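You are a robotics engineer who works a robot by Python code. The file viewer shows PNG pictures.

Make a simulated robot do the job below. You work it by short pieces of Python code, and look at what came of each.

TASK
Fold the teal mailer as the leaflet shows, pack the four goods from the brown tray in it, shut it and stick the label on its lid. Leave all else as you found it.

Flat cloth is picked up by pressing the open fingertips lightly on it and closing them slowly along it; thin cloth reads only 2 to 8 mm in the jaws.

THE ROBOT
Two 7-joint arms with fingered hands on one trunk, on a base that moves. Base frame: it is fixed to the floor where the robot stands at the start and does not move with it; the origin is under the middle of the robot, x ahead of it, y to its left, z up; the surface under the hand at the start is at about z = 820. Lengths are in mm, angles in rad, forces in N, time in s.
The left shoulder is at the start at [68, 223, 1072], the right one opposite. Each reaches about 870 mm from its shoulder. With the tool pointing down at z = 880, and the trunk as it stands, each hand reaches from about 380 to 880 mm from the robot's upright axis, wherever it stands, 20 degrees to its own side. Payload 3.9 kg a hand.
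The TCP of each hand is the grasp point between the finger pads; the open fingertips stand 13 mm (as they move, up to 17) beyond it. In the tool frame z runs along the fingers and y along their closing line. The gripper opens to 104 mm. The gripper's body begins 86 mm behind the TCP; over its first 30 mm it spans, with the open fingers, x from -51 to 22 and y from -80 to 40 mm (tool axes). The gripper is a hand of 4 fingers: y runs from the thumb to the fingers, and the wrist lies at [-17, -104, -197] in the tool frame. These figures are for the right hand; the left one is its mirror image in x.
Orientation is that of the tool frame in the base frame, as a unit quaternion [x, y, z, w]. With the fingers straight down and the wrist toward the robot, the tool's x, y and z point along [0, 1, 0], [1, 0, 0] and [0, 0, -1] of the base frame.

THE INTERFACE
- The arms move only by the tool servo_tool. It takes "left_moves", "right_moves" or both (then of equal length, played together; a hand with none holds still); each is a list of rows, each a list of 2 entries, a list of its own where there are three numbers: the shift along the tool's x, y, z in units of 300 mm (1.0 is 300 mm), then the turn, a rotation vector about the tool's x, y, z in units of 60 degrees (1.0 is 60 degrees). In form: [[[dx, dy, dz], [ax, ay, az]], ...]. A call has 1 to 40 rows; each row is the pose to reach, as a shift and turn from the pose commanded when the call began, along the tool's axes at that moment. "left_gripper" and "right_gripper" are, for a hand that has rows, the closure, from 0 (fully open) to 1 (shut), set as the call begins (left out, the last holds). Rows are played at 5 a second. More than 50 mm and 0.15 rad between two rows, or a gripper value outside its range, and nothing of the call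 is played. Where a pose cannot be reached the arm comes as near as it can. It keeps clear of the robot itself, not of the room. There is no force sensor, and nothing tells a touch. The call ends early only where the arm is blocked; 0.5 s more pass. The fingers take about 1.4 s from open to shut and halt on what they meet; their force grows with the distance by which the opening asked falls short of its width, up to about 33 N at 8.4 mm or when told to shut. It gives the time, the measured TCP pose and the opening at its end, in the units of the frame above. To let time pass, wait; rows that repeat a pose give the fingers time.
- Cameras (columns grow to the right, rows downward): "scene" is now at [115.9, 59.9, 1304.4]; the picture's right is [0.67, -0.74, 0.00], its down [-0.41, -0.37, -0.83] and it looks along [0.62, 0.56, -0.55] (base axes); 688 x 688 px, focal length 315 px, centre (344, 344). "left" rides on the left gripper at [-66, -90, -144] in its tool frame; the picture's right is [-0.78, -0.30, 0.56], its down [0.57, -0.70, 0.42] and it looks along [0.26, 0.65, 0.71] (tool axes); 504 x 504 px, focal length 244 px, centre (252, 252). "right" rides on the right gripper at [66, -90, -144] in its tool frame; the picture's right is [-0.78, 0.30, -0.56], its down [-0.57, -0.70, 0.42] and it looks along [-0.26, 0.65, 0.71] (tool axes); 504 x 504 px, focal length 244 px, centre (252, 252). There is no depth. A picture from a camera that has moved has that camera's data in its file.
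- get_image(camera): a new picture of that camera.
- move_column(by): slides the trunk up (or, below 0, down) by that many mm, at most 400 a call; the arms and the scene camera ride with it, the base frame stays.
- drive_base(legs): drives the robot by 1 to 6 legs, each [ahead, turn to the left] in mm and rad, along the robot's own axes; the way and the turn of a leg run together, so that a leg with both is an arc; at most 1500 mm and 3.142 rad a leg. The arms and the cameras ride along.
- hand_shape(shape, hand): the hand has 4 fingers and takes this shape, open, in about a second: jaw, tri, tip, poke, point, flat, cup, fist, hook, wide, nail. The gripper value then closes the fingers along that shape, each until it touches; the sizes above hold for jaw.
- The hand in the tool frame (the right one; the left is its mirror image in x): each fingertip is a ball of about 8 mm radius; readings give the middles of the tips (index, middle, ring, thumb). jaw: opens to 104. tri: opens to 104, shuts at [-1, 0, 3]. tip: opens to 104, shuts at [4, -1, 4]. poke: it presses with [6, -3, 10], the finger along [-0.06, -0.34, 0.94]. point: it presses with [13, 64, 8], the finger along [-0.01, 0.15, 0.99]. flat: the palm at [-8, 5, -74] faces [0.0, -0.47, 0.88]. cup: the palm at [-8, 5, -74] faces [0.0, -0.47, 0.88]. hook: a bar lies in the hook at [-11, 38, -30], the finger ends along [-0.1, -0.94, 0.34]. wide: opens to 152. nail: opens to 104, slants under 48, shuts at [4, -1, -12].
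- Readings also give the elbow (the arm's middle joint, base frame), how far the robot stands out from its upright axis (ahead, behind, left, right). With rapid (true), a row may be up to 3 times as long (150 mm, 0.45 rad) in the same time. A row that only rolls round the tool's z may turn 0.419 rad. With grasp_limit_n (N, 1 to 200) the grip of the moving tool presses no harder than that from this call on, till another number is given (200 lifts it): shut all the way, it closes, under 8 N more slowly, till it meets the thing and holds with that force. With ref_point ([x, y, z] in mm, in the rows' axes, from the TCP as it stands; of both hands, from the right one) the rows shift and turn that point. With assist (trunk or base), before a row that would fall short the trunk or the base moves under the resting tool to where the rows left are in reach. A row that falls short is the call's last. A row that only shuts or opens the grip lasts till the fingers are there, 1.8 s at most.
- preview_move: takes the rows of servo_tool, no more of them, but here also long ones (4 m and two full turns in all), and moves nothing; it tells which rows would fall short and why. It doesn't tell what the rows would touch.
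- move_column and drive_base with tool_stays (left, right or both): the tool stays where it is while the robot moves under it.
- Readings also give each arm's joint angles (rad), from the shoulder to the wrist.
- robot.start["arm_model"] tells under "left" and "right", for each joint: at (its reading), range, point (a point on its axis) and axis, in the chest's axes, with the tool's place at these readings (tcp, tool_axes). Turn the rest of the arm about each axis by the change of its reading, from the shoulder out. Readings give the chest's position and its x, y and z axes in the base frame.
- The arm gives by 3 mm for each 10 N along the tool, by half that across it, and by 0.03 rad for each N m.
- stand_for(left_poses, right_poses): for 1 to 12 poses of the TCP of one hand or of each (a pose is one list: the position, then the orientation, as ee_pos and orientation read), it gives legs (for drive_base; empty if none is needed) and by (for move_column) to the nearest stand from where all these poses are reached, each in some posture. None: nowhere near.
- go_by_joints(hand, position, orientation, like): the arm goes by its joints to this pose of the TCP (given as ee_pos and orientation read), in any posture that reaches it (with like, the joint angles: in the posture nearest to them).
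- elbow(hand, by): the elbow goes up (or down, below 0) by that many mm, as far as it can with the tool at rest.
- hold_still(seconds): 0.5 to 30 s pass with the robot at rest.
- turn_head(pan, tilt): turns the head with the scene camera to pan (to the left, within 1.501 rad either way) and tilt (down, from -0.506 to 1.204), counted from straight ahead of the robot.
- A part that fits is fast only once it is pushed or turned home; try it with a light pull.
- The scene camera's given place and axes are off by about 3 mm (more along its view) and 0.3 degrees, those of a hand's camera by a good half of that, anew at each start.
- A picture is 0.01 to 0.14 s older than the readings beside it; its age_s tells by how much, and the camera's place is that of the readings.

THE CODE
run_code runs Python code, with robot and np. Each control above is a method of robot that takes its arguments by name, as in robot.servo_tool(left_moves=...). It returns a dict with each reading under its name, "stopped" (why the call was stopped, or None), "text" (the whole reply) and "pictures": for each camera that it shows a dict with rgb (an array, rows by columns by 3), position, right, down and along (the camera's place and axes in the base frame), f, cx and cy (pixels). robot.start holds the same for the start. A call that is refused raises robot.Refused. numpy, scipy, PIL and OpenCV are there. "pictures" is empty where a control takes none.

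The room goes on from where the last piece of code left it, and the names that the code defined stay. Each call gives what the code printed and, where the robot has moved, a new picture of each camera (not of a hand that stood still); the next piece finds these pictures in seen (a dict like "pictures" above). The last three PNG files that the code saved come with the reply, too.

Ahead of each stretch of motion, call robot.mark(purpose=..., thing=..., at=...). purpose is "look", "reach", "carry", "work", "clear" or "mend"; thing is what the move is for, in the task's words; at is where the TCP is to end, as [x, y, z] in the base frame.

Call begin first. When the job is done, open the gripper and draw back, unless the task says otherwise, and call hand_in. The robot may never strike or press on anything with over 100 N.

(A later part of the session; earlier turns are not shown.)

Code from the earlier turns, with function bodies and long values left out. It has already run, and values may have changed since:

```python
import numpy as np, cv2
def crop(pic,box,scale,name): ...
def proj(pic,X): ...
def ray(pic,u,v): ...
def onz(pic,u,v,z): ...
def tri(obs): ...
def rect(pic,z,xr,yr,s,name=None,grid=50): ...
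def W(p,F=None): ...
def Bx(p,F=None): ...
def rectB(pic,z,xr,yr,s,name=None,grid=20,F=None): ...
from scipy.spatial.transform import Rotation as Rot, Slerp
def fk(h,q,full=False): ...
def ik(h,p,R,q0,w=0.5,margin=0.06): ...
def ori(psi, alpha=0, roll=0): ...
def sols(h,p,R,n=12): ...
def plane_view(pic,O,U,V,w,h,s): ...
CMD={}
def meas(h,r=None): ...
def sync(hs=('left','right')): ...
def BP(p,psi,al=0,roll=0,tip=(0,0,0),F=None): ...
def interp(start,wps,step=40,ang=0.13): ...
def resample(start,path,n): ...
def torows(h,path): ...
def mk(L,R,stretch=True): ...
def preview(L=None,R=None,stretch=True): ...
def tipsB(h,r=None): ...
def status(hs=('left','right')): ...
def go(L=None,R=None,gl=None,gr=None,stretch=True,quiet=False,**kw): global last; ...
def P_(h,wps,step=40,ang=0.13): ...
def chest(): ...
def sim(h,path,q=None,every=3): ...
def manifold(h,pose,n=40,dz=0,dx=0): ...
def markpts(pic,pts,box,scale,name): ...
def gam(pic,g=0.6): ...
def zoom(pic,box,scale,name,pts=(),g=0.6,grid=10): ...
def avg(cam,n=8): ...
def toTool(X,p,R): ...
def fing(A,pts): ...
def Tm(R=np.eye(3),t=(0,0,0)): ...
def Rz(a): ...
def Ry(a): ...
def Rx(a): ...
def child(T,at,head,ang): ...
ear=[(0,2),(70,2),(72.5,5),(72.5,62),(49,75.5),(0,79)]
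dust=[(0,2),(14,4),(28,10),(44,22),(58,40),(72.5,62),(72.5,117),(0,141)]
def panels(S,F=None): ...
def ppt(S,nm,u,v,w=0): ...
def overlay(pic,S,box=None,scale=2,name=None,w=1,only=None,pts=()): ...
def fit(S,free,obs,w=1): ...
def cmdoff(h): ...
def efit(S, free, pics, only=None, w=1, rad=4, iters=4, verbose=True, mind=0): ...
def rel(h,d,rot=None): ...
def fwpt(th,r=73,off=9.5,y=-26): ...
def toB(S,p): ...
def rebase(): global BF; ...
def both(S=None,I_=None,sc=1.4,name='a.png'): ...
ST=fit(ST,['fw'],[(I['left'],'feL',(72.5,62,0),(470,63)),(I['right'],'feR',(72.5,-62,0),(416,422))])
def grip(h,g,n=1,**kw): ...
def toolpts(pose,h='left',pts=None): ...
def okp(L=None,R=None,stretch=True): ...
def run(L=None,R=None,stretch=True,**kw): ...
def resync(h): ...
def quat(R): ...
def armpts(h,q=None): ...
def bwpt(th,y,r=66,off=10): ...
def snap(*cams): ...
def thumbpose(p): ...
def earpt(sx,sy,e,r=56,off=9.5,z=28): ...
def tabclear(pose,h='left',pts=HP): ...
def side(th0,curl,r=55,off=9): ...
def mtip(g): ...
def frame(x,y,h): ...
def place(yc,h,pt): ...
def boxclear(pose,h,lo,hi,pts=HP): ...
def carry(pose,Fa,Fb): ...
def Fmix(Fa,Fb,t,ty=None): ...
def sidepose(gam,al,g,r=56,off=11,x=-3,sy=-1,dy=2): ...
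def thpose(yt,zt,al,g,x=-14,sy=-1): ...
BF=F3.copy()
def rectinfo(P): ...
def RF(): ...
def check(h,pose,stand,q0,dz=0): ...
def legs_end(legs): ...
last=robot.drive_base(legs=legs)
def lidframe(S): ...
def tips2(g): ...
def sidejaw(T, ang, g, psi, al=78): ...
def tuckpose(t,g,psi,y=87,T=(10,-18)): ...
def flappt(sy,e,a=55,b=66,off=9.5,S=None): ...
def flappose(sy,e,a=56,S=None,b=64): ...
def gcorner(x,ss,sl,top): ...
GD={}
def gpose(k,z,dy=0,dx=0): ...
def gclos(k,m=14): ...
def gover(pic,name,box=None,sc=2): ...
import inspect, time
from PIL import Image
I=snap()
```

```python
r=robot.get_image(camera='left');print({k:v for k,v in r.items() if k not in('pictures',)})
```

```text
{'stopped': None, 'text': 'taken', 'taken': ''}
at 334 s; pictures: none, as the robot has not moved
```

```python
robot.mark(purpose='carry',thing='blue carton (one of the four goods)',at=W((8,0,14)).round().tolist())
L=[rel('left',(0,0,z)) for z in (0,0,3,8,16,28,44)]
run(L,gl=1.0,grasp_limit_n=14)
I=snap();gover(I['left'],'l.png')
```

```text
left tcpB [ -8.2 384.7  60.7] errB [-1.7  0.1  0.2] rot [-0.005 -0.003 -0.   ] w 50.4 q [-0.124, 1.11, -0.145, 2.093, 0.616, -1.063, 0.75] elbowB [-459.  468.  244.]
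   tipsB [[24.2, 380.6, 56.7], [21.0, 401.1, 57.1], [17.1, 422.1, 60.7], [-45.5, 378.0, 58.2]] tool [[-9.3, 31.2, 4.4], [11.5, 31.4, 3.9], [32.8, 31.0, 0.2], [-0.6, -38.0, 2.1]]
at 336 s; pictures: scene, left, l.png
```

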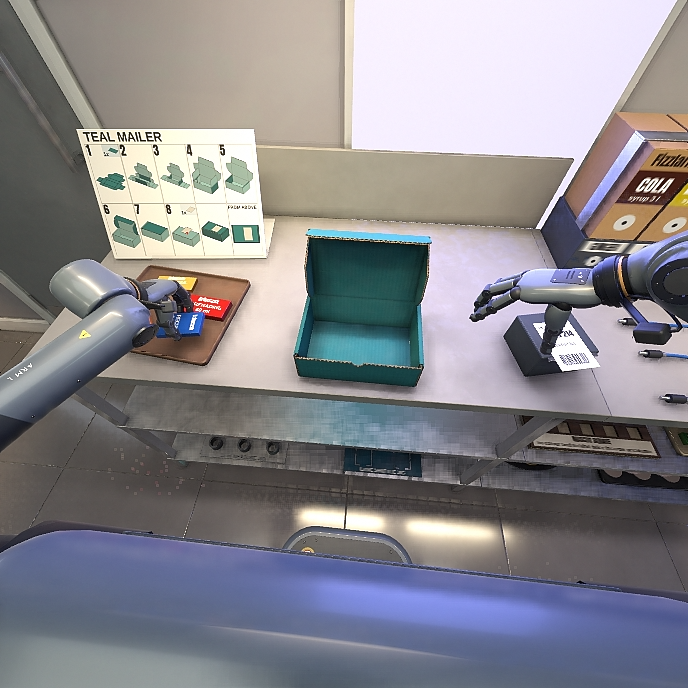

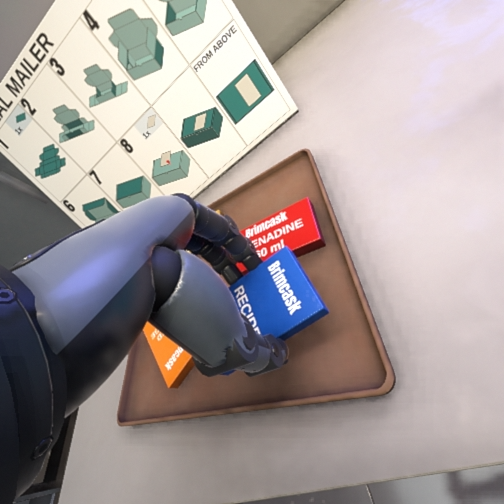

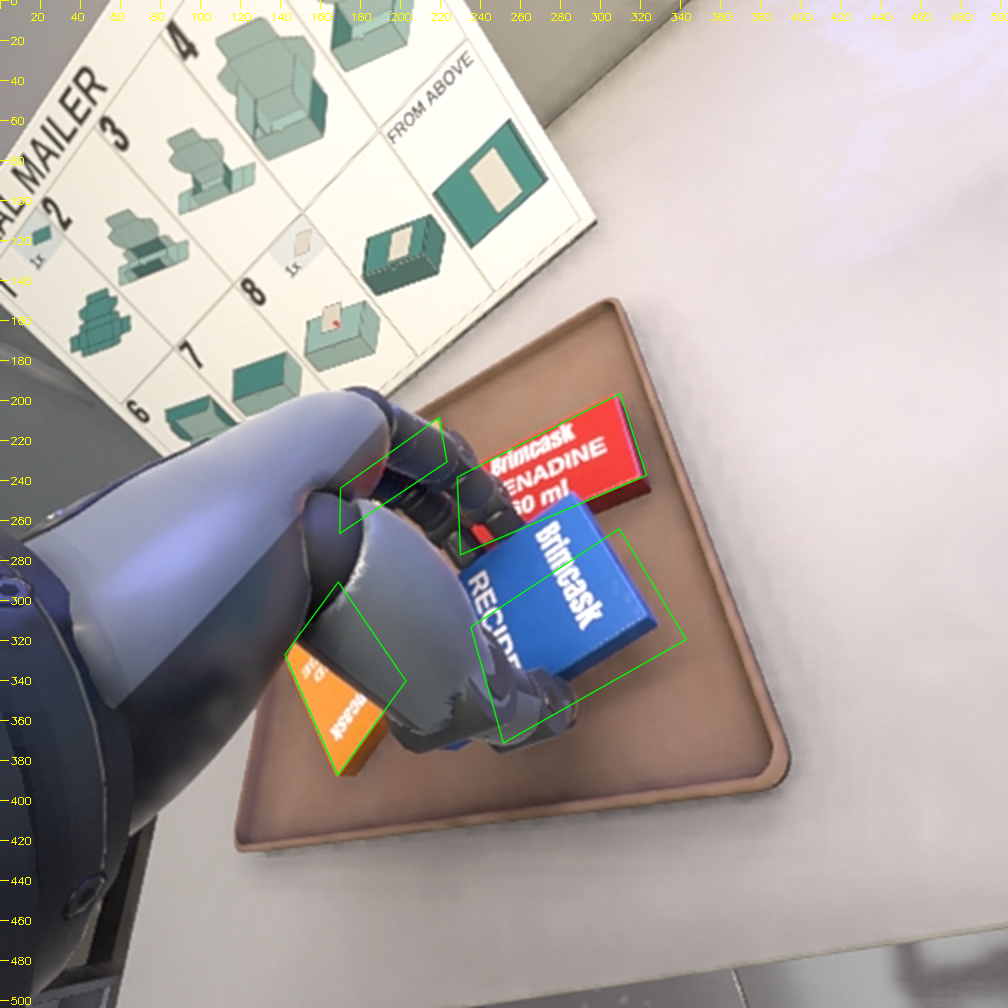

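```python
def polyd(P,T,poly):
    # distances of points P to a planar polygon
    Q=(P-T[:3,3])@T[:3,:3];c=np.array(poly,np.float32).reshape(-1,1,2)
    d2=np.array([max(0,-cv2.pointPolygonTest(c,(float(a),float(b)),True)) for a,b,_ in Q])
    return np.hypot(d2,Q[:,2])
def handpts(g,h='left',obj=None):
    hh=8+52*(1-g);k=hh/60
    pts={'itip':(-12,hh,3,8.5),'mtip':(11,hh,4,8.5),'rtip':(35,hh,1,8.5),'ttip':(0,-hh,1,9),
         'iDIP':(-12,hh+6,-18,9),'rDIP':(34,hh+6,-18,9),'iPIP':(-12,0.5*hh+32,-42,11),'rPIP':(36,0.5*hh+32,-42,11),
         'iMCP':(-12,35,-78,13),'rMCP':(40,35,-78,13),'hypo':(36,-20,-110,17),'back':(17,-20,-125,28),'wrist':(17,-104,-197,45),
         'tIP':(0,-(0.5*hh+30),-30,13),'then':(0,-48,-70,22),'cam':(-66,-90,-144,26)}
    if obj:
        w,l,t=obj
        for a in(1,-1):
            for b in (1,-1): pts[f'obj{a}{b}']=(3+a*l/2,b*w/2,12,1)
            pts[f'obj{a}']=(3,a*w/2,12,1)
    if h=='right': pts={k:(-v[0],)+tuple(v[1:]) for k,v in pts.items()}
    return pts
def pclear(pose,pts,S,skip=('base',)):
    names=list(pts);A=np.array([pts[k] for k in names],float);P=pose[0]+A[:,:3]@pose[1].T
    best=(1e9,)
    for nm,(T,poly) in panels(S).items():
        if nm in skip or nm.startswith('slot'): continue
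        d=polyd(P,T,poly)-A[:,3];i=d.argmin()
        if d[i]<best[0]: best=(round(float(d[i])),nm,names[i])
    return best
def smooth(h,wps,step=42,ang=0.13,n=2):
    # corner-cutting (Chaikin) through waypoints
    pts=[CMD[h]]+[w[:2] for w in wps]
    def mix(a,b,f):
        rv=Rot.from_matrix(a[1].T@b[1]).as_rotvec();return (a[0]+(b[0]-a[0])*f,a[1]@Rot.from_rotvec(rv*f).as_matrix())
    for _ in range(n):
        o=[pts[0]]
        for i,(a,b) in enumerate(zip(pts,pts[1:])):
            if i>0:o.append(mix(a,b,0.25))
            if i<len(pts)-2:o.append(mix(a,b,0.75))
        o.append(pts[-1]);pts=o
    s=[0]
    for a,b in zip(pts,pts[1:]): s.append(s[-1]+max(np.linalg.norm(b[0]-a[0])/step,Rot.from_matrix(a[1].T@b[1]).magnitude()/ang,1e-6))
    N=int(np.ceil(s[-1]));out=[]
    for t in np.linspace(0,s[-1],N+1)[1:]:
        i=min(np.searchsorted(s,t,side='left'),len(s)-1);i=max(i,1)
        out.append(mix(pts[i-1],pts[i],(t-s[i-1])/(s[i]-s[i-1])))
    return out
def toBox(z,psi=0,x=8,y=0):
    return smooth('left',[BP((-25,300,118),4,0.5),BP((-48,190,120),psi,0.5),BP((-48,50,120),psi,0.5),BP((x-6,y-3,116),psi,0.5),BP((x,y-3,70+z*0.5),psi,0.5)])
L=toBox(14)
pts=handpts(0.45,'left',(57,88,10))
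for p in L: print(Bx(p[0]).round(),pclear(p,pts,ST))
print(pclear(BP((8,-3,14),0,0.5),pts,ST),pclear(BP((8,-3,14),0,0.5),handpts(0.25),ST))
sim('left',L+[BP((8,-3,14),0,0.5)])
```

```text
[-14. 351.  83.] (185, 'sL', 'cam')
[-21. 316. 104.] (152, 'sL', 'obj-1-1')
[-30. 278. 116.] (116, 'sL', 'obj-1-1')
[-38. 238. 119.] (79, 's1L', 'obj-1-1')
[-44. 197. 120.] (42, 'sL', 'obj-1-1')
[-47. 156. 120.] (23, 's1L', 'obj-1-1')
[-48. 115. 120.] (14, 'dL', 'iPIP')
[-45.  74. 120.] (11, 'dL', 'rPIP')
[-32.  35. 119.] (24, 'dL', 'rPIP')
[ -5.   5. 113.] (42, 'lid', 'iPIP')
[ 8. -3. 77.] (24, 'lid', 'iPIP')
(16, 'bw', 'iPIP') (10, 'bw', 'iPIP')
0 e 0.0 [-0.1   1.12 -0.15  2.19  0.62 -1.14  0.78] elb [-451.  469.  247.] wr [-121.  354.  279.]
3 e 0.0 [ 0.06  1.08 -0.35  2.41  0.52 -1.36  0.93] elb [-415.  459.  235.] wr [-145.  251.  315.]
6 e 0.0 [ 0.36  0.83 -0.73  2.4   0.31 -1.61  1.09] elb [-336.  403.  193.] wr [-154.  131.  316.]
9 e 0.0 [ 0.64  0.51 -0.94  2.09  0.24 -1.69  1.18] elb [-257.  313.  183.] wr [-111.   22.  308.]
11 e 0.0 [ 0.57  0.49 -1.06  1.88  0.11 -1.44  1.24] elb [-277.  309.  165.] wr [-98.  14. 210.]
at 336 s; pictures: none, as the robot has not moved
```

```python
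def toBox(z,psi=0,x=6,y=-1):
    a=smooth('left',[BP((-25,300,118),4,0.5),BP((-52,190,120),psi,0.5),BP((-52,50,120),psi,0.5),BP((x-6,y,116),psi,0.5),BP((x,y,70+z*0.5),psi,0.5)])
    b=interp(a[-1],[BP((x,y,z+16),psi,0.5),(*BP((x,y,z+5),psi,0.5),11),(*BP((x,y,z),psi,0.5),6)],step=28)
    return a+b
L=toBox(14.5)
run(L)
I=snap();zoom(I['left'],(0,0,504,504),2,'l.png',g=0.7,grid=0)
```

```text
left tcpB [ 5.2 -1.7 15.3] errB [-0.8 -0.7  0.8] rot [-0.001 -0.004  0.001] w 50.3 q [0.572, 0.513, -1.073, 1.901, 0.12, -1.442, 1.26] elbowB [-278.  314.  167.]
   tipsB [[36.3, -12.7, 11.3], [36.6, 8.6, 11.7], [36.9, 30.0, 15.9], [-31.5, -0.8, 12.3]] tool [[-11.0, 31.0, 4.4], [10.3, 31.4, 4.0], [31.7, 31.7, -0.2], [0.9, -36.7, 2.5]]
at 340 s; pictures: scene, left, l.png
```

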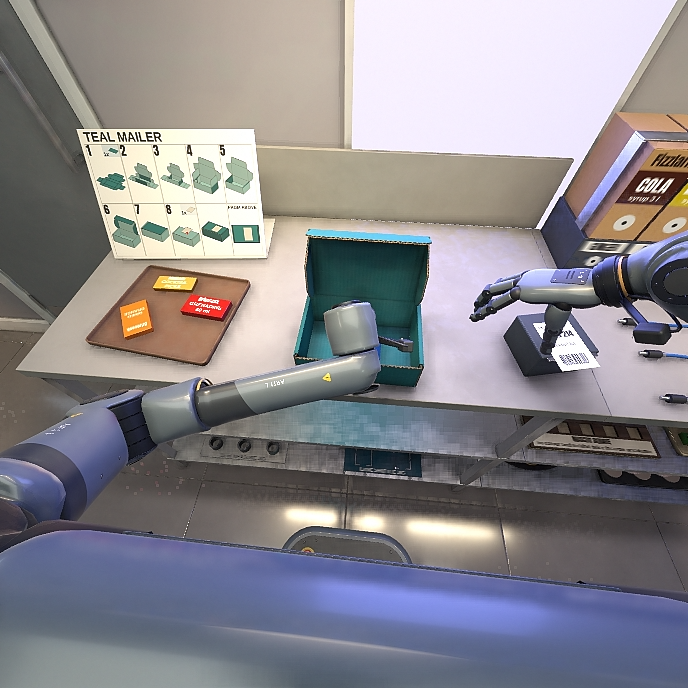

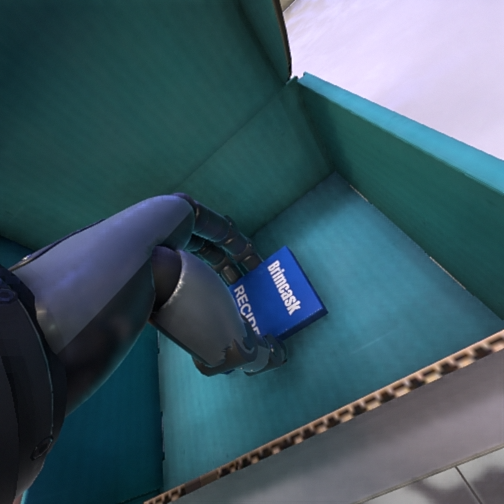

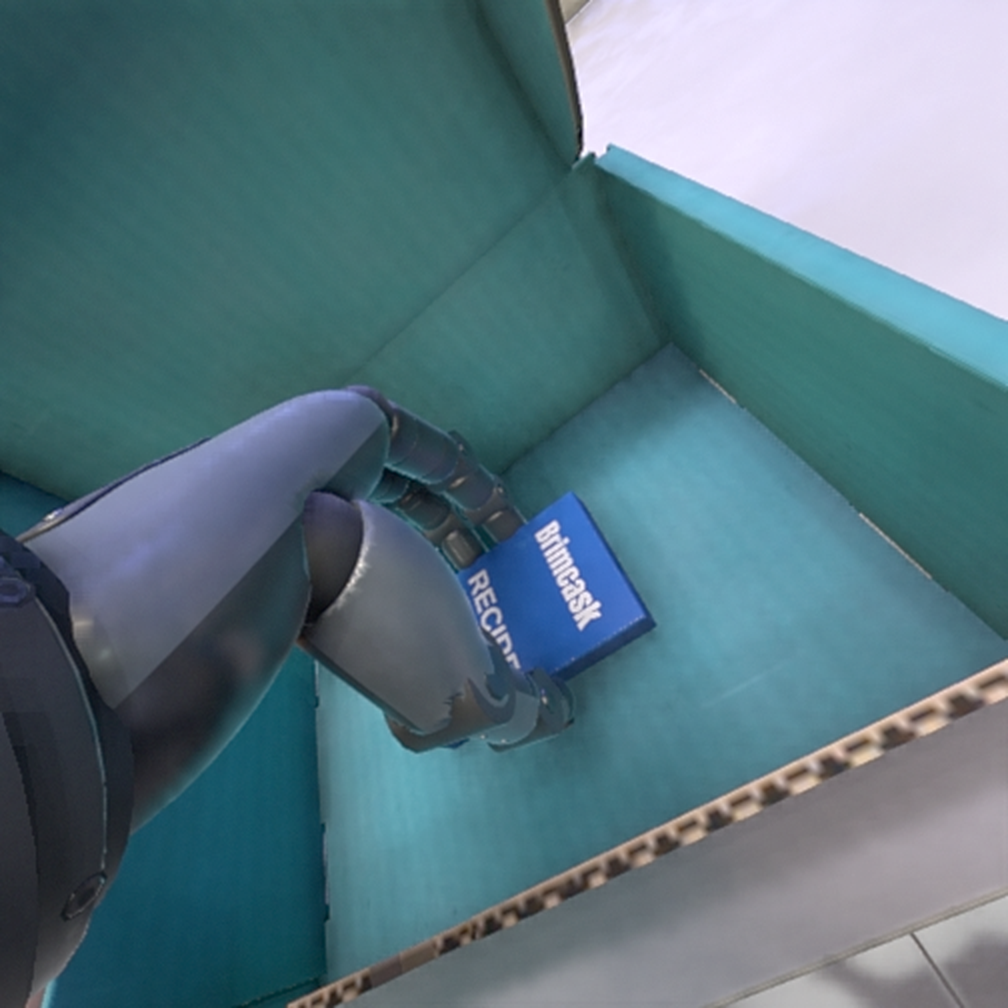

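```python
def fromBox(k,z0,x=6,y=-1,psi=0,zh=40):
    gp=gpose(k,820+zh);b=Bx(gp[0]);hd=GD[k][2]+6.5
    a=smooth('left',[BP((x,y,80+z0*0.3),psi,0.5),BP((x-8,y,114),psi,0.5),BP((-56,50,118),psi,0.5),BP((-56,190,118),hd*0.25,0.5),BP((b[0]*0.75-14,max(300,b[1]-70),105),hd*0.8,0.5),gpose(k,905),gp])
    return a
robot.mark(purpose='clear',thing='blue carton (one of the four goods)',at=W((6,-1,100)).round().tolist())
grip('left',0.31,1,quiet=True)
print(last['left_fingertips'])
L=fromBox('red',14.5)
for p in L: print(Bx(p[0]).round(),pclear(p,handpts(0.31),ST))
sim('left',L)
```

```text
[[-10.8, 42.0, 4.4], [10.8, 43.4, 4.7], [32.8, 44.4, 1.4], [-0.1, -45.5, 3.9]]
[ 6. -1. 55.] (20, 'lid', 'iPIP')
[ 3. -1. 95.] (28, 'lid', 'iPIP')
[-22.  18. 115.] (27, 'fw', 'ttip')
[-46.  49. 117.] (16, 'dL', 'rPIP')
[-54.  89. 118.] (22, 'dL', 'rPIP')
[-56. 129. 118.] (20, 'dL', 'iPIP')
[-50. 169. 117.] (40, 's1L', 'itip')
[-35. 207. 115.] (71, 's1L', 'itip')
[-13. 240. 112.] (102, 's1L', 'itip')
[ 14. 271. 109.] (131, 's1L', 'itip')
[ 38. 303. 104.] (144, 'dL', 'cam')
[ 59. 337.  96.] (163, 'dL', 'cam')
[ 74. 370.  79.] (188, 'dL', 'cam')
[ 77. 375.  40.] (192, 'dL', 'cam')
0 e 0.0 [ 0.61  0.52 -1.03  1.97  0.18 -1.53  1.23] elb [-266.  314.  177.] wr [-100.   16.  251.]
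3 e 0.0 [ 0.52  0.67 -0.9   2.3   0.24 -1.71  1.19] elb [-293.  358.  183.] wr [-152.   66.  313.]
6 e 0.0 [ 0.21  0.98 -0.56  2.44  0.4  -1.47  1.01] elb [-380.  438.  214.] wr [-156.  188.  313.]
9 e 0.0 [ 0.15  1.08 -0.33  2.2   0.66 -1.22  0.73] elb [-395.  459.  241.] wr [-91. 294. 304.]
12 e 0.0 [ 0.24  1.09 -0.31  1.83  0.87 -1.03  0.41] elb [-375.  459.  250.] wr [-30. 395. 275.]
13 e 0.0 [ 0.23  1.04 -0.36  1.76  0.83 -0.95  0.38] elb [-375.  451.  237.] wr [-27. 401. 236.]
at 341 s; pictures: scene, left
```

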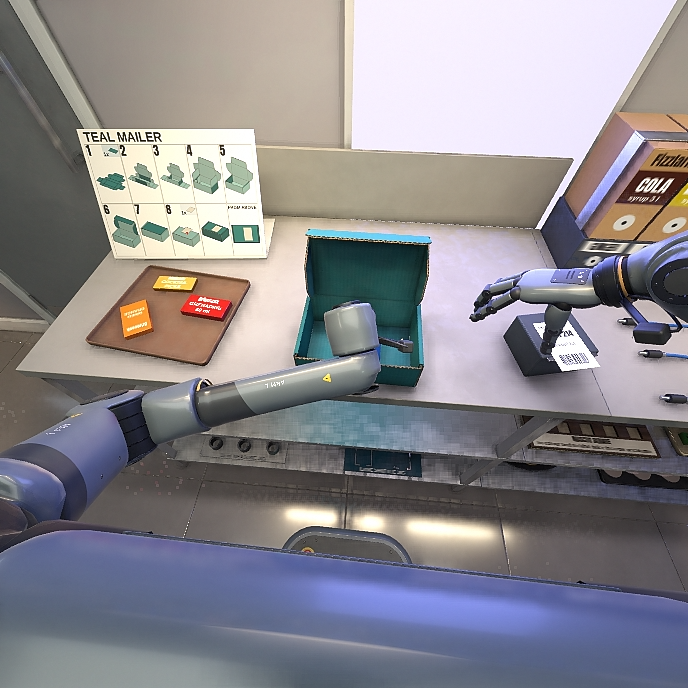

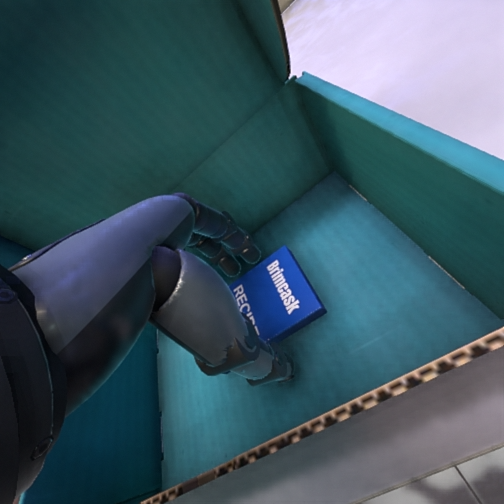

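```python
robot.mark(purpose='reach',thing='red carton (one of the four goods)',at=gpose('red',837)[0].round().tolist())
L=fromBox('red',14.5)
L=[BP((6,-1,26),0,0.5)]+L+[gpose('red',847),gpose('red',840),gpose('red',837)]
run(L)
I=snap();gover(I['left'],'l.png')
```

```text
left tcpB [ 76.  375.1  17.3] errB [-0.9 -0.2  0.3] rot [ 0.001 -0.005  0.001] w 72.3 q [0.223, 1.037, -0.403, 1.726, 0.806, -0.888, 0.386] elbowB [-379.  448.  236.]
   tipsB [[118.5, 360.3, 13.8], [120.2, 382.2, 13.2], [123.0, 404.0, 16.6], [31.5, 379.1, 14.2]] tool [[-11.1, 43.6, 4.1], [10.8, 43.4, 4.7], [32.8, 44.4, 1.4], [0.1, -44.7, 2.5]]
at 345 s; pictures: scene, left, l.png
```

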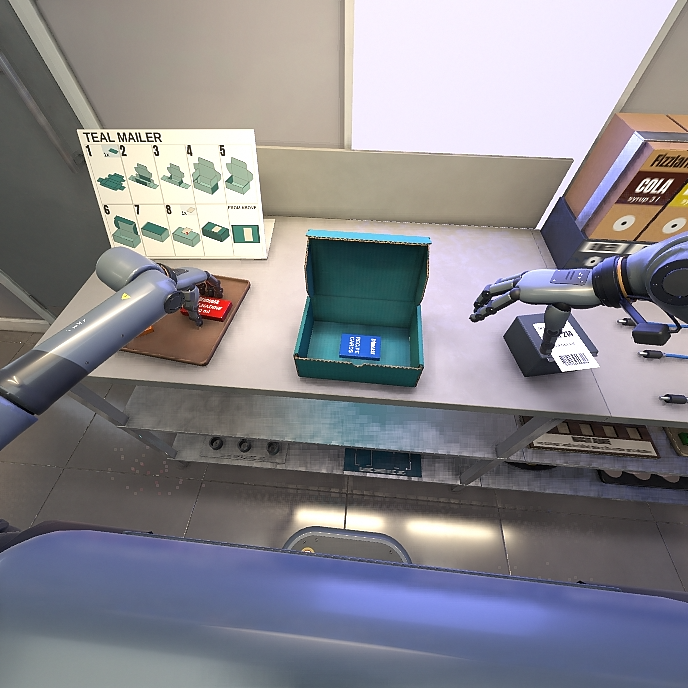

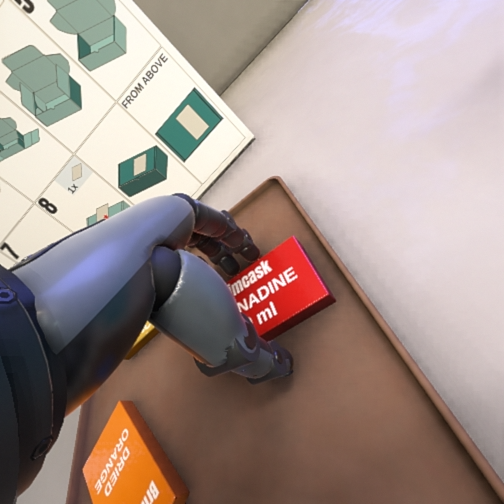

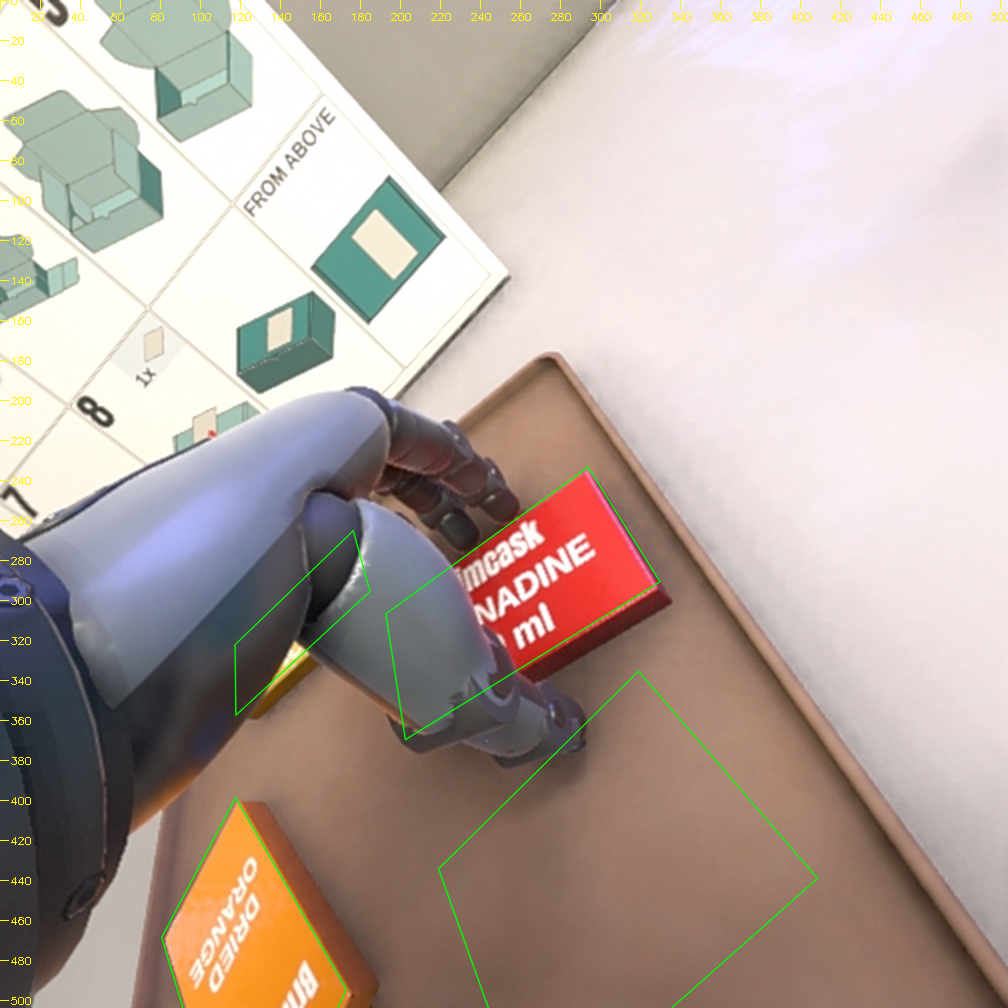

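```python
robot.mark(purpose='carry',thing='red carton (one of the four goods)',at=W((4,-1,26)).round().tolist())
grip('left',1.0,1,grasp_limit_n=14)
L=[rel('left',(0,0,z)) for z in (0,3,9,20,38)]
run(L)
I=snap()
```

```text
left tcpB [ 75.9 375.   17.4] errB [-1.  -0.3  0.4] rot [ 0.001 -0.005  0.001] w 47.8 q [0.223, 1.037, -0.403, 1.726, 0.806, -0.888, 0.386] elbowB [-379.  448.  236.]
   tipsB [[105.9, 362.3, 13.5], [107.7, 383.2, 13.9], [108.9, 404.8, 17.2], [41.5, 378.0, 14.0]] tool [[-10.1, 30.9, 4.3], [10.9, 30.9, 4.0], [32.5, 30.3, 0.7], [0.0, -34.6, 2.9]]
left tcpB [ 75.  375.3  56.7] errB [-1.9  0.   1.7] rot [ 0.001 -0.005  0.001] w 47.8 q [0.234, 1.089, -0.356, 1.791, 0.859, -0.956, 0.398] elbowB [-377.  457.  249.]
   tipsB [[103.7, 362.8, 52.7], [106.8, 383.5, 53.2], [108.0, 405.1, 56.5], [39.1, 378.2, 52.6]] tool [[-10.0, 29.6, 4.4], [10.9, 30.9, 4.0], [32.5, 30.3, 0.7], [-0.2, -36.1, 3.6]]
at 348 s; pictures: scene, left
```

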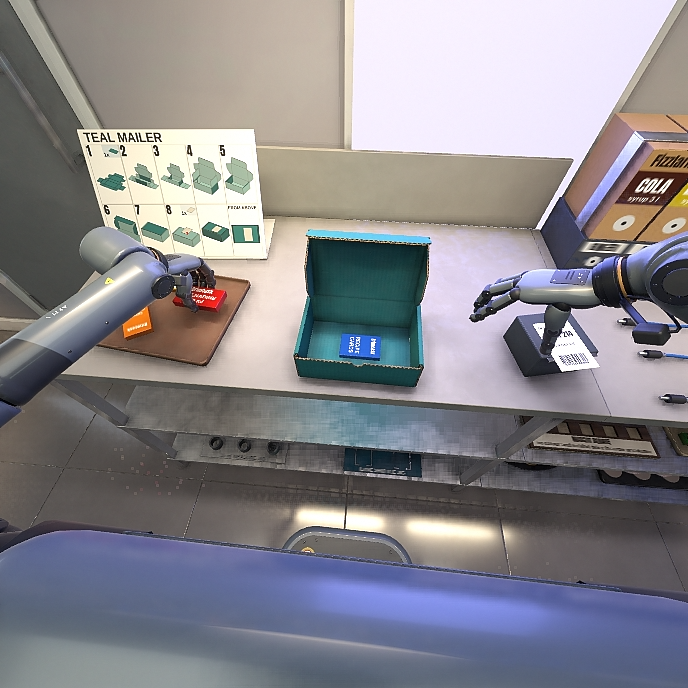

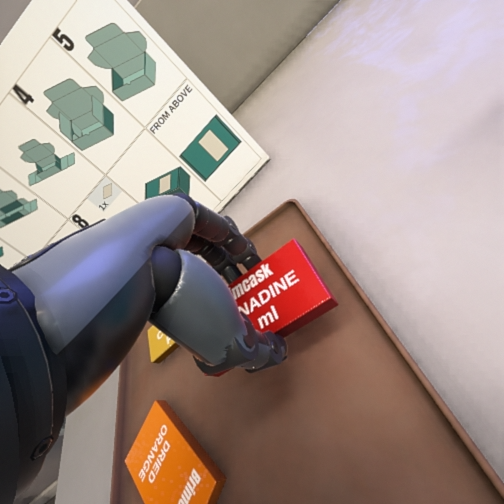

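```python
def toBox(z,psi=0,x=6,y=-1,first=None):
    a=smooth('left',(first or [BP((-25,300,118),4,0.5)])+[BP((-52,190,120),psi,0.5),BP((-52,50,120),psi,0.5),BP((x-6,y,116),psi,0.5),BP((x,y,70+z*0.5),psi,0.5)])
    b=interp(a[-1],[BP((x,y,z+16),psi,0.5),(*BP((x,y,z+5),psi,0.5),11),(*BP((x,y,z),psi,0.5),6)],step=28)
    return a+b
L=toBox(25.5,first=[BP((45,345,105),-3,0.5)])
c=[pclear(p,handpts(0.52,'left',(54,106,15)),ST) for p in L];print(min(c))
assert min(c)[0]>=8
run(L)
I=snap();zoom(I['left'],(0,0,504,504),2,'l.png',g=0.7,grid=0)
```

```text
(16, 'dL', 'rPIP')
left tcpB [ 5.3 -0.6 28.5] errB [-0.7  0.4  3. ] rot [-0.001 -0.004  0.001] w 47.8 q [0.59, 0.517, -1.065, 1.922, 0.14, -1.47, 1.257] elbowB [-274.  314.  173.]
   tipsB [[34.9, -10.5, 24.5], [36.2, 10.4, 24.9], [35.5, 32.0, 28.2], [-30.8, -0.8, 24.4]] tool [[-10.0, 29.6, 4.4], [10.9, 30.9, 4.0], [32.5, 30.3, 0.7], [-0.2, -36.1, 3.6]]
at 352 s; pictures: scene, left, l.png
```

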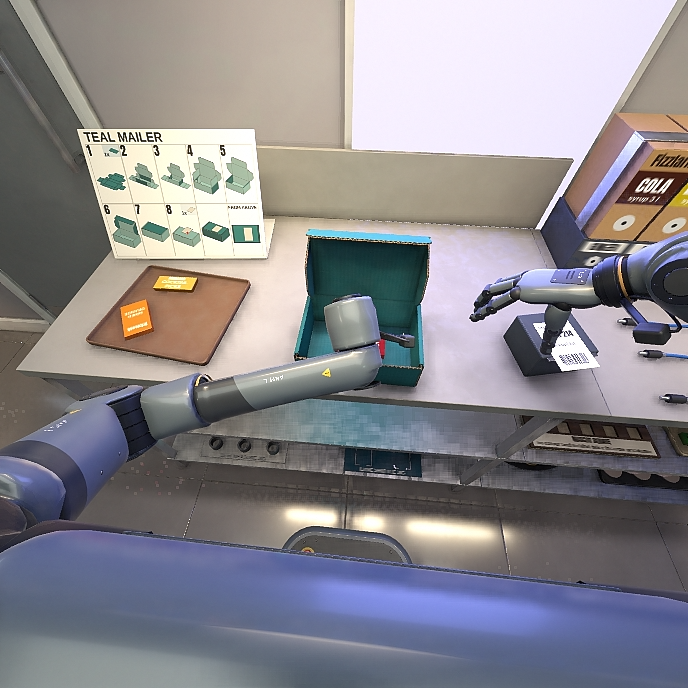

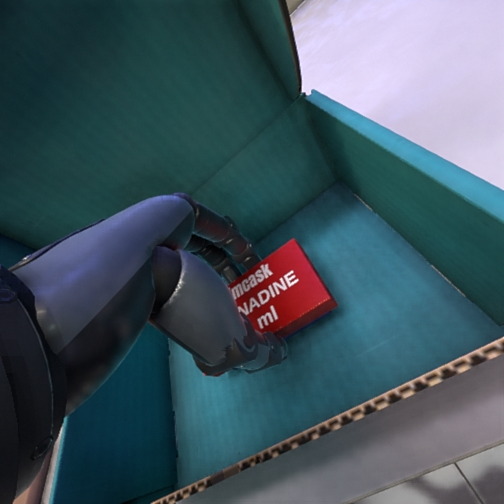

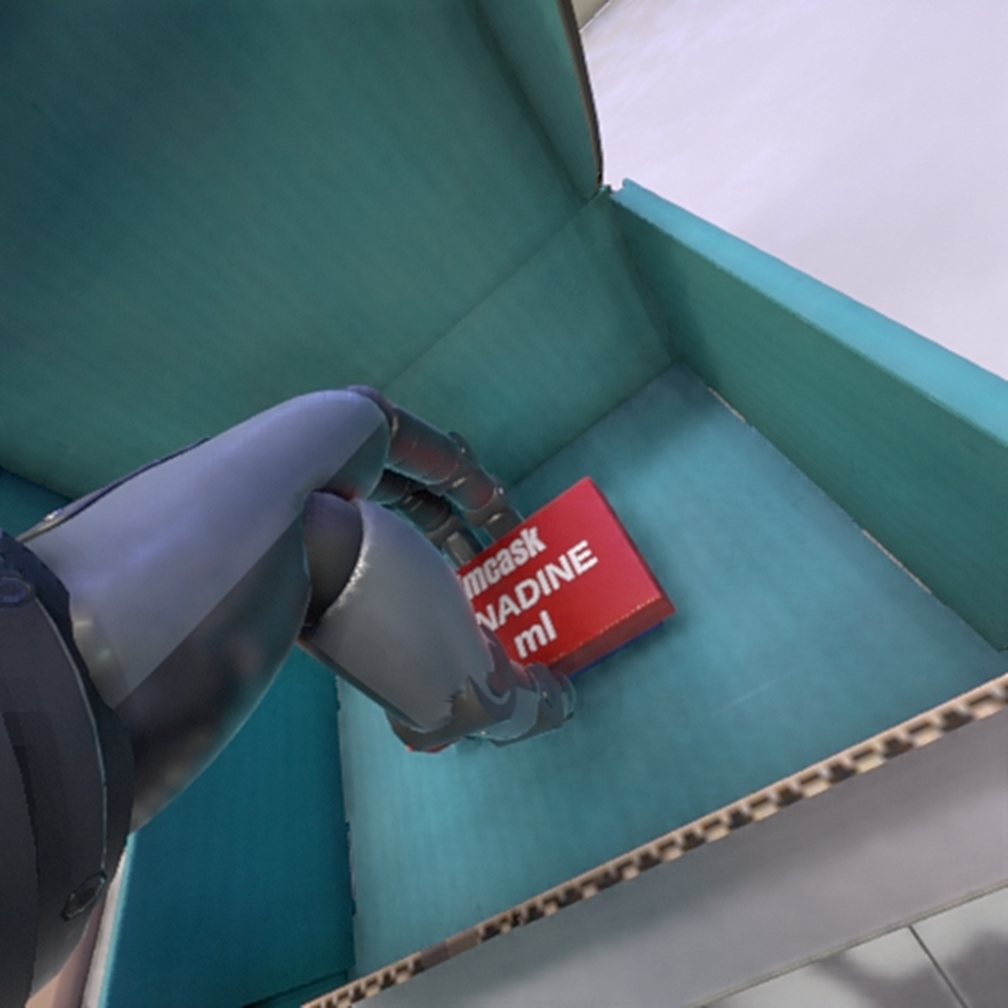

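```python
robot.mark(purpose='clear',thing='red carton (one of the four goods)',at=W((6,-1,100)).round().tolist())
grip('left',0.28,1,quiet=True)
print(last['left_fingertips'])
def fromBox(k,z0,x=6,y=-1,psi=0,zh=40):
    gp=gpose(k,820+zh);b=Bx(gp[0]);hd=GD[k][2]+6.5
    a=smooth('left',[BP((x,y,80+z0*0.3),psi,0.5),BP((x-8,y,114),psi,0.5),BP((-56,50,118),psi,0.5),BP((-56,190,118),hd*0.1,0.5),BP((b[0]*0.6-18,b[1]-100,105),hd*0.75,0.5),gpose(k,905),gp])
    return a
L=[BP((6,-1,38),0,0.5)]+fromBox('orange',26)+[gpose('orange',847),gpose('orange',840),gpose('orange',837)]
print(min(pclear(p,handpts(0.28),ST) for p in L))
sim('left',L);print(okp(L))
```

```text
[[-11.1, 44.9, 3.8], [10.6, 44.4, 4.2], [32.1, 44.9, 0.0], [-0.2, -47.1, 3.2]]
(12, 'dL', 'rPIP')
0 e 0.0 [ 0.6   0.52 -1.05  1.94  0.16 -1.49  1.25] elb [-269.  315.  175.] wr [-100.   16.  234.]
3 e 0.0 [ 0.6   0.59 -0.94  2.2   0.24 -1.7   1.21] elb [-271.  335.  185.] wr [-134.   40.  312.]
6 e 0.0 [ 0.29  0.93 -0.67  2.45  0.37 -1.51  1.04] elb [-360.  426.  208.] wr [-161.  159.  314.]
9 e 0.0 [-0.05  1.09 -0.17  2.37  0.78 -1.18  0.5 ] elb [-441.  464.  241.] wr [-138.  299.  310.]
12 e 0.0 [-0.07  1.14  0.09  2.02  1.35 -1.12 -0.26] elb [-444.  473.  260.] wr [-96. 443. 303.]
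15 e 0.0 [ 0.24  1.11  0.04  1.42  1.62 -1.39 -0.97] elb [-376.  466.  265.] wr [-43. 578. 289.]
18 e 0.0 [ 0.47  1.01 -0.08  0.97  1.58 -1.45 -1.34] elb [-321.  442.  261.] wr [-22. 625. 223.]
20 e 0.0 [ 0.48  0.99 -0.09  0.94  1.58 -1.44 -1.36] elb [-318.  439.  258.] wr [-22. 625. 213.]
True
at 353 s; pictures: scene, left
```

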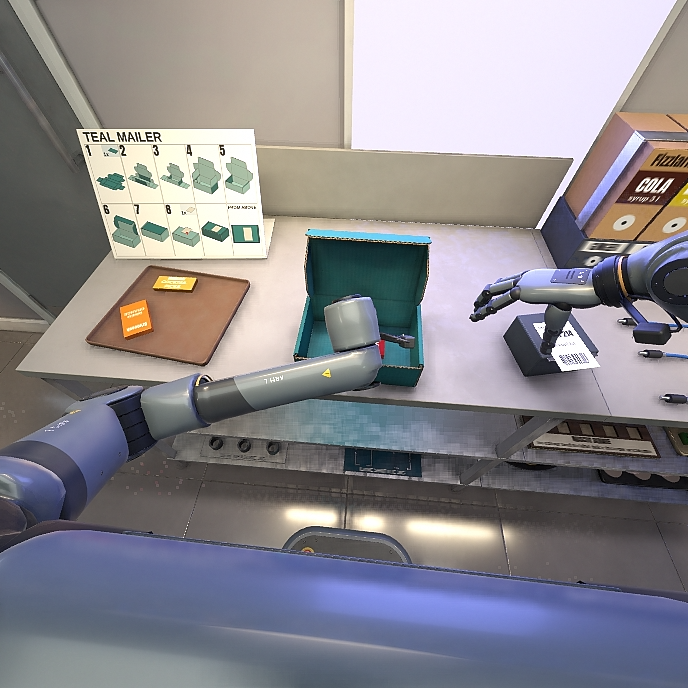

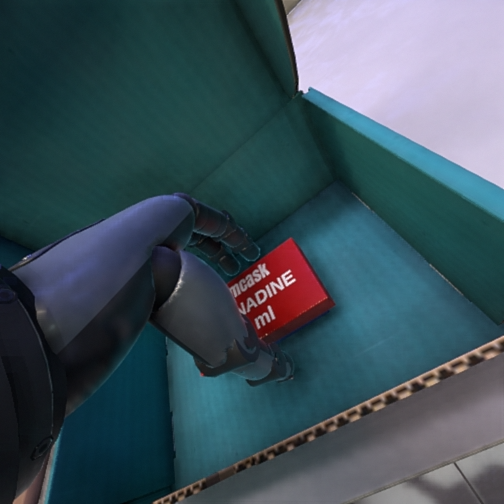

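```python
robot.mark(purpose='reach',thing='orange carton (one of the four goods)',at=gpose('orange',837)[0].round().tolist())
run(L)
I=snap();gover(I['left'],'l.png')
```

```text
left tcpB [ 22.5 529.   16.6] errB [-1.2  1.2 -0.4] rot [0.    0.    0.002] w 75.9 q [0.476, 1.066, -0.215, 0.967, 1.705, -1.379, -1.353] elbowB [-325.  451.  269.]
   tipsB [[38.5, 485.6, 13.2], [56.2, 498.2, 12.8], [74.3, 509.8, 17.0], [-4.0, 567.9, 13.0]] tool [[-11.1, 44.9, 3.8], [10.6, 44.4, 4.2], [32.1, 44.9, 0.0], [-0.2, -47.1, 3.2]]
at 358 s; pictures: scene, left, l.png
```

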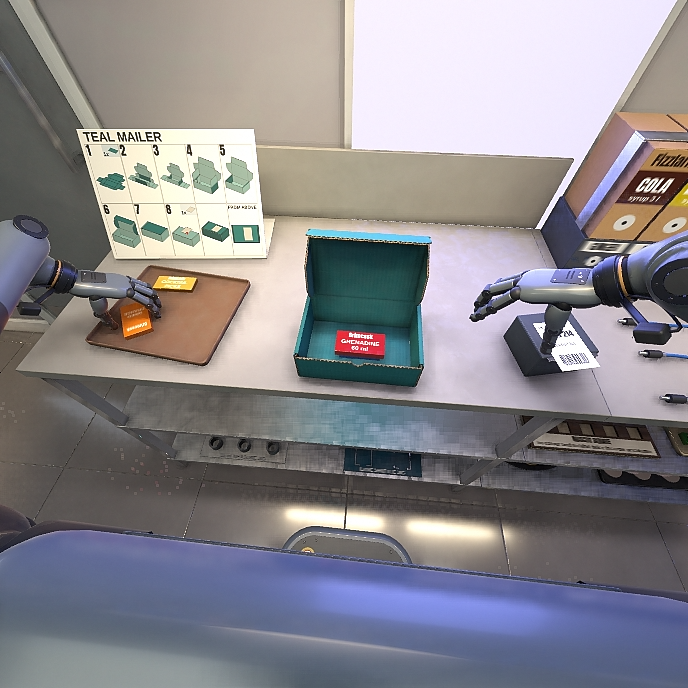

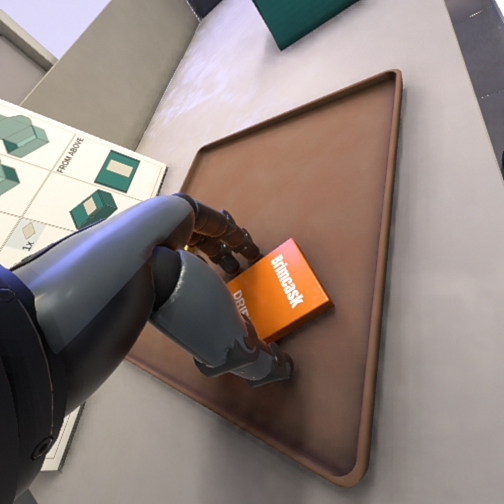

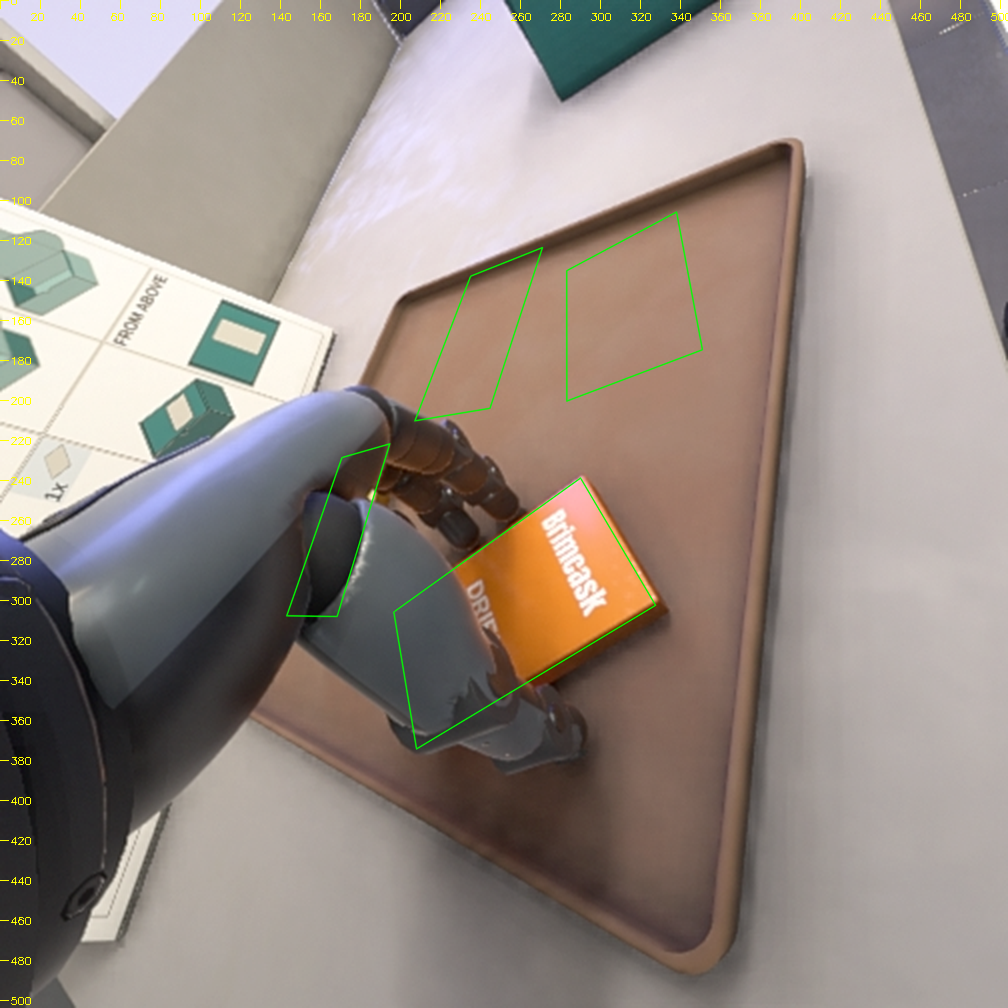

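```python
robot.mark(purpose='carry',thing='orange carton (one of the four goods)',at=W((6,-1,41)).round().tolist())
grip('left',1.0,1,grasp_limit_n=14)
L=[rel('left',(0,0,z)) for z in (0,3,9,20,38)]
run(L)
I=snap()
```

```text
left tcpB [ 22.6 529.   16.6] errB [-1.   1.1 -0.4] rot [0.    0.    0.002] w 51.1 q [0.476, 1.066, -0.215, 0.967, 1.705, -1.379, -1.351] elbowB [-325.  451.  269.]
   tipsB [[32.5, 496.8, 12.5], [49.8, 509.0, 13.0], [67.2, 520.1, 15.5], [1.4, 559.5, 13.7]] tool [[-9.8, 32.1, 4.4], [11.3, 31.7, 3.9], [32.0, 32.3, 1.4], [-0.5, -37.2, 2.6]]
left tcpB [ 21.1 528.6  55.5] errB [-2.5  0.7  0.5] rot [0.    0.    0.002] w 50.5 q [0.452, 1.126, -0.176, 1.063, 1.726, -1.415, -1.276] elbowB [-337.  457.  284.]
   tipsB [[30.0, 497.0, 52.0], [48.3, 508.6, 51.9], [65.4, 519.6, 56.2], [-0.1, 559.1, 52.6]] tool [[-10.4, 31.1, 3.8], [11.3, 31.7, 3.9], [31.6, 32.2, -0.4], [-0.5, -37.2, 2.6]]
at 361 s; pictures: scene, left
```

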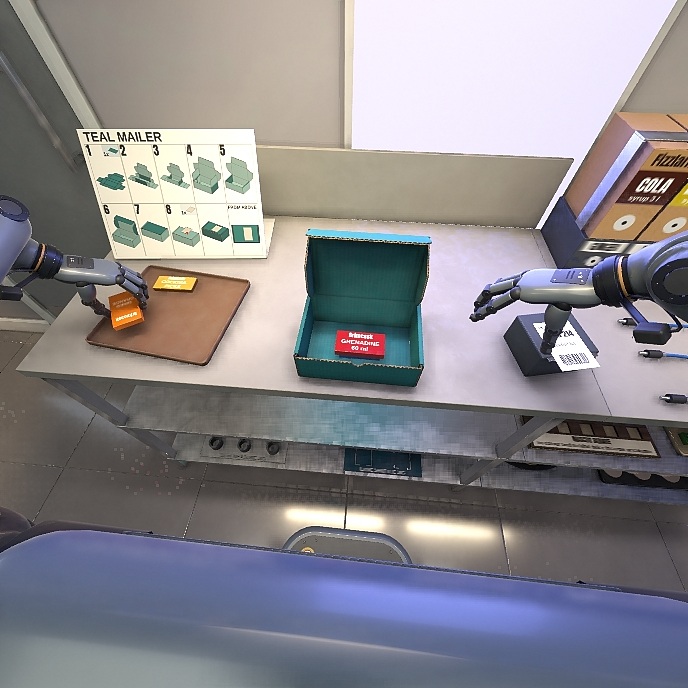

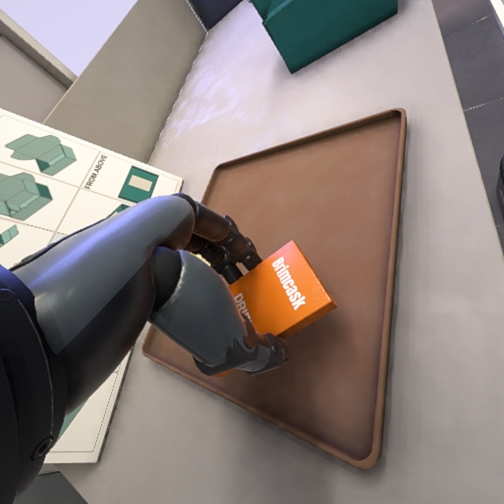

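```python
L=toBox(41,first=[BP((8,480,100),-48,0.5),BP((-35,320,118),-15,0.5)])
c=[pclear(p,handpts(0.5,'left',(58,100,12)),ST) for p in L];print(min(c))
assert min(c)[0]>=8
run(L)
I=snap()
```

```text
(19, 'dL', 'iPIP')
left tcpB [ 5.1 -1.  44.2] errB [-0.9  0.   3.2] rot [-0.002 -0.006 -0.005] w 50.1 q [0.646, 0.555, -1.087, 1.96, 0.195, -1.489, 1.292] elbowB [-258.  321.  188.]
   tipsB [[36.2, -11.5, 40.9], [36.9, 10.2, 40.7], [37.5, 30.5, 45.0], [-32.0, 0.7, 40.8]] tool [[-10.4, 31.1, 3.8], [11.3, 31.7, 3.9], [31.6, 32.2, -0.4], [1.5, -37.2, 2.9]]
at 365 s; pictures: scene, left
```

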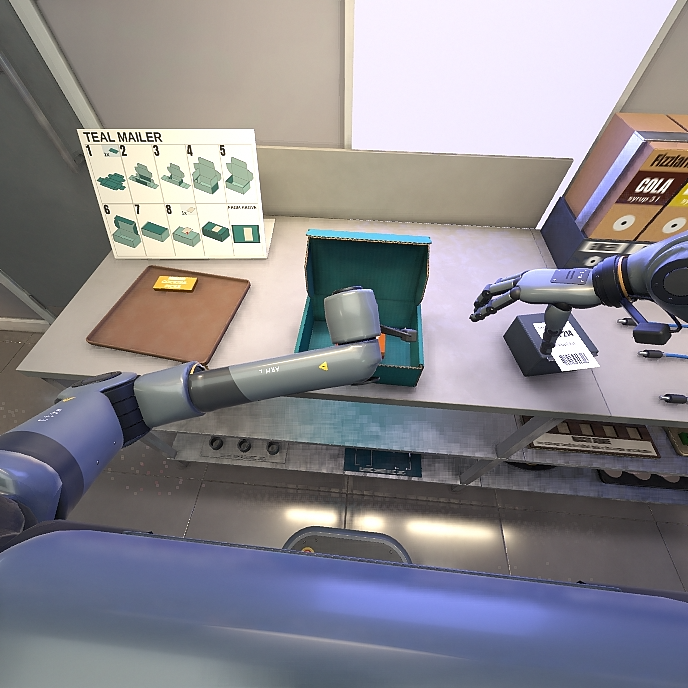

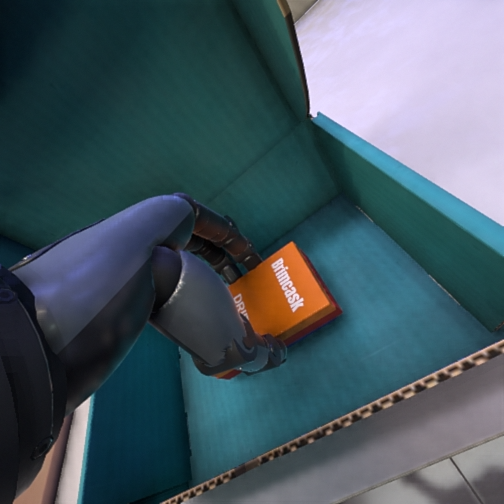

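```python
robot.mark(purpose='clear',thing='orange carton (one of the four goods)',at=W((6,-1,100)).round().tolist())
grip('left',0.33,1,quiet=True)
print(last['left_fingertips'])
I=snap()
rect(I['scene'],828,(700,960),(760,1100),3,'r.png',20)
for uv in ((115,259),(260,258),(78,129),(255,129)): print(onz(I['scene'],*uv,823).round())
L=[BP((6,-1,54),0,0.5)]+fromBox('yellow',42)+[gpose('yellow',847),gpose('yellow',840),gpose('yellow',836.5)]
print(min(pclear(p,handpts(0.33),ST) for p in L))
sim('left',L);print(okp(L))
```

```text
[[-10.4, 43.4, 4.0], [10.2, 42.7, 3.6], [33.2, 41.6, -0.7], [1.3, -43.5, 2.7]]
[ 922. 1130.  823.]
[926. 725. 823.]
[1799. 1665.  823.]
[1798.  882.  823.]
(17, 'dL', 'rPIP')
0 e 0.0 [ 0.66  0.56 -1.07  1.98  0.22 -1.52  1.28] elb [-257.  322.  189.] wr [-100.   16.  250.]
3 e 0.0 [ 0.59  0.69 -0.96  2.28  0.28 -1.69  1.26] elb [-275.  359.  198.] wr [-146.   56.  312.]
6 e 0.0 [ 0.27  1.03 -0.64  2.45  0.41 -1.47  1.11] elb [-367.  445.  230.] wr [-157.  178.  313.]
9 e 0.0 [ 0.13  1.19 -0.36  2.26  0.65 -1.2   0.88] elb [-403.  473.  267.] wr [-106.  291.  308.]
12 e 0.0 [ 0.25  1.19 -0.34  1.89  0.86 -1.04  0.59] elb [-379.  472.  276.] wr [-37. 393. 299.]
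15 e 0.0 [ 0.54  1.06 -0.43  1.33  1.03 -0.95  0.2 ] elb [-312.  444.  272.] wr [ 37. 490. 274.]
18 e 0.0 [ 0.55  0.97 -0.48  1.17  1.02 -0.84  0.13] elb [-300.  427.  253.] wr [ 42. 497. 216.]
19 e 0.0 [ 0.55  0.96 -0.48  1.16  1.01 -0.83  0.12] elb [-300.  426.  252.] wr [ 42. 497. 212.]
True
at 367 s; pictures: scene, left, r.png
```

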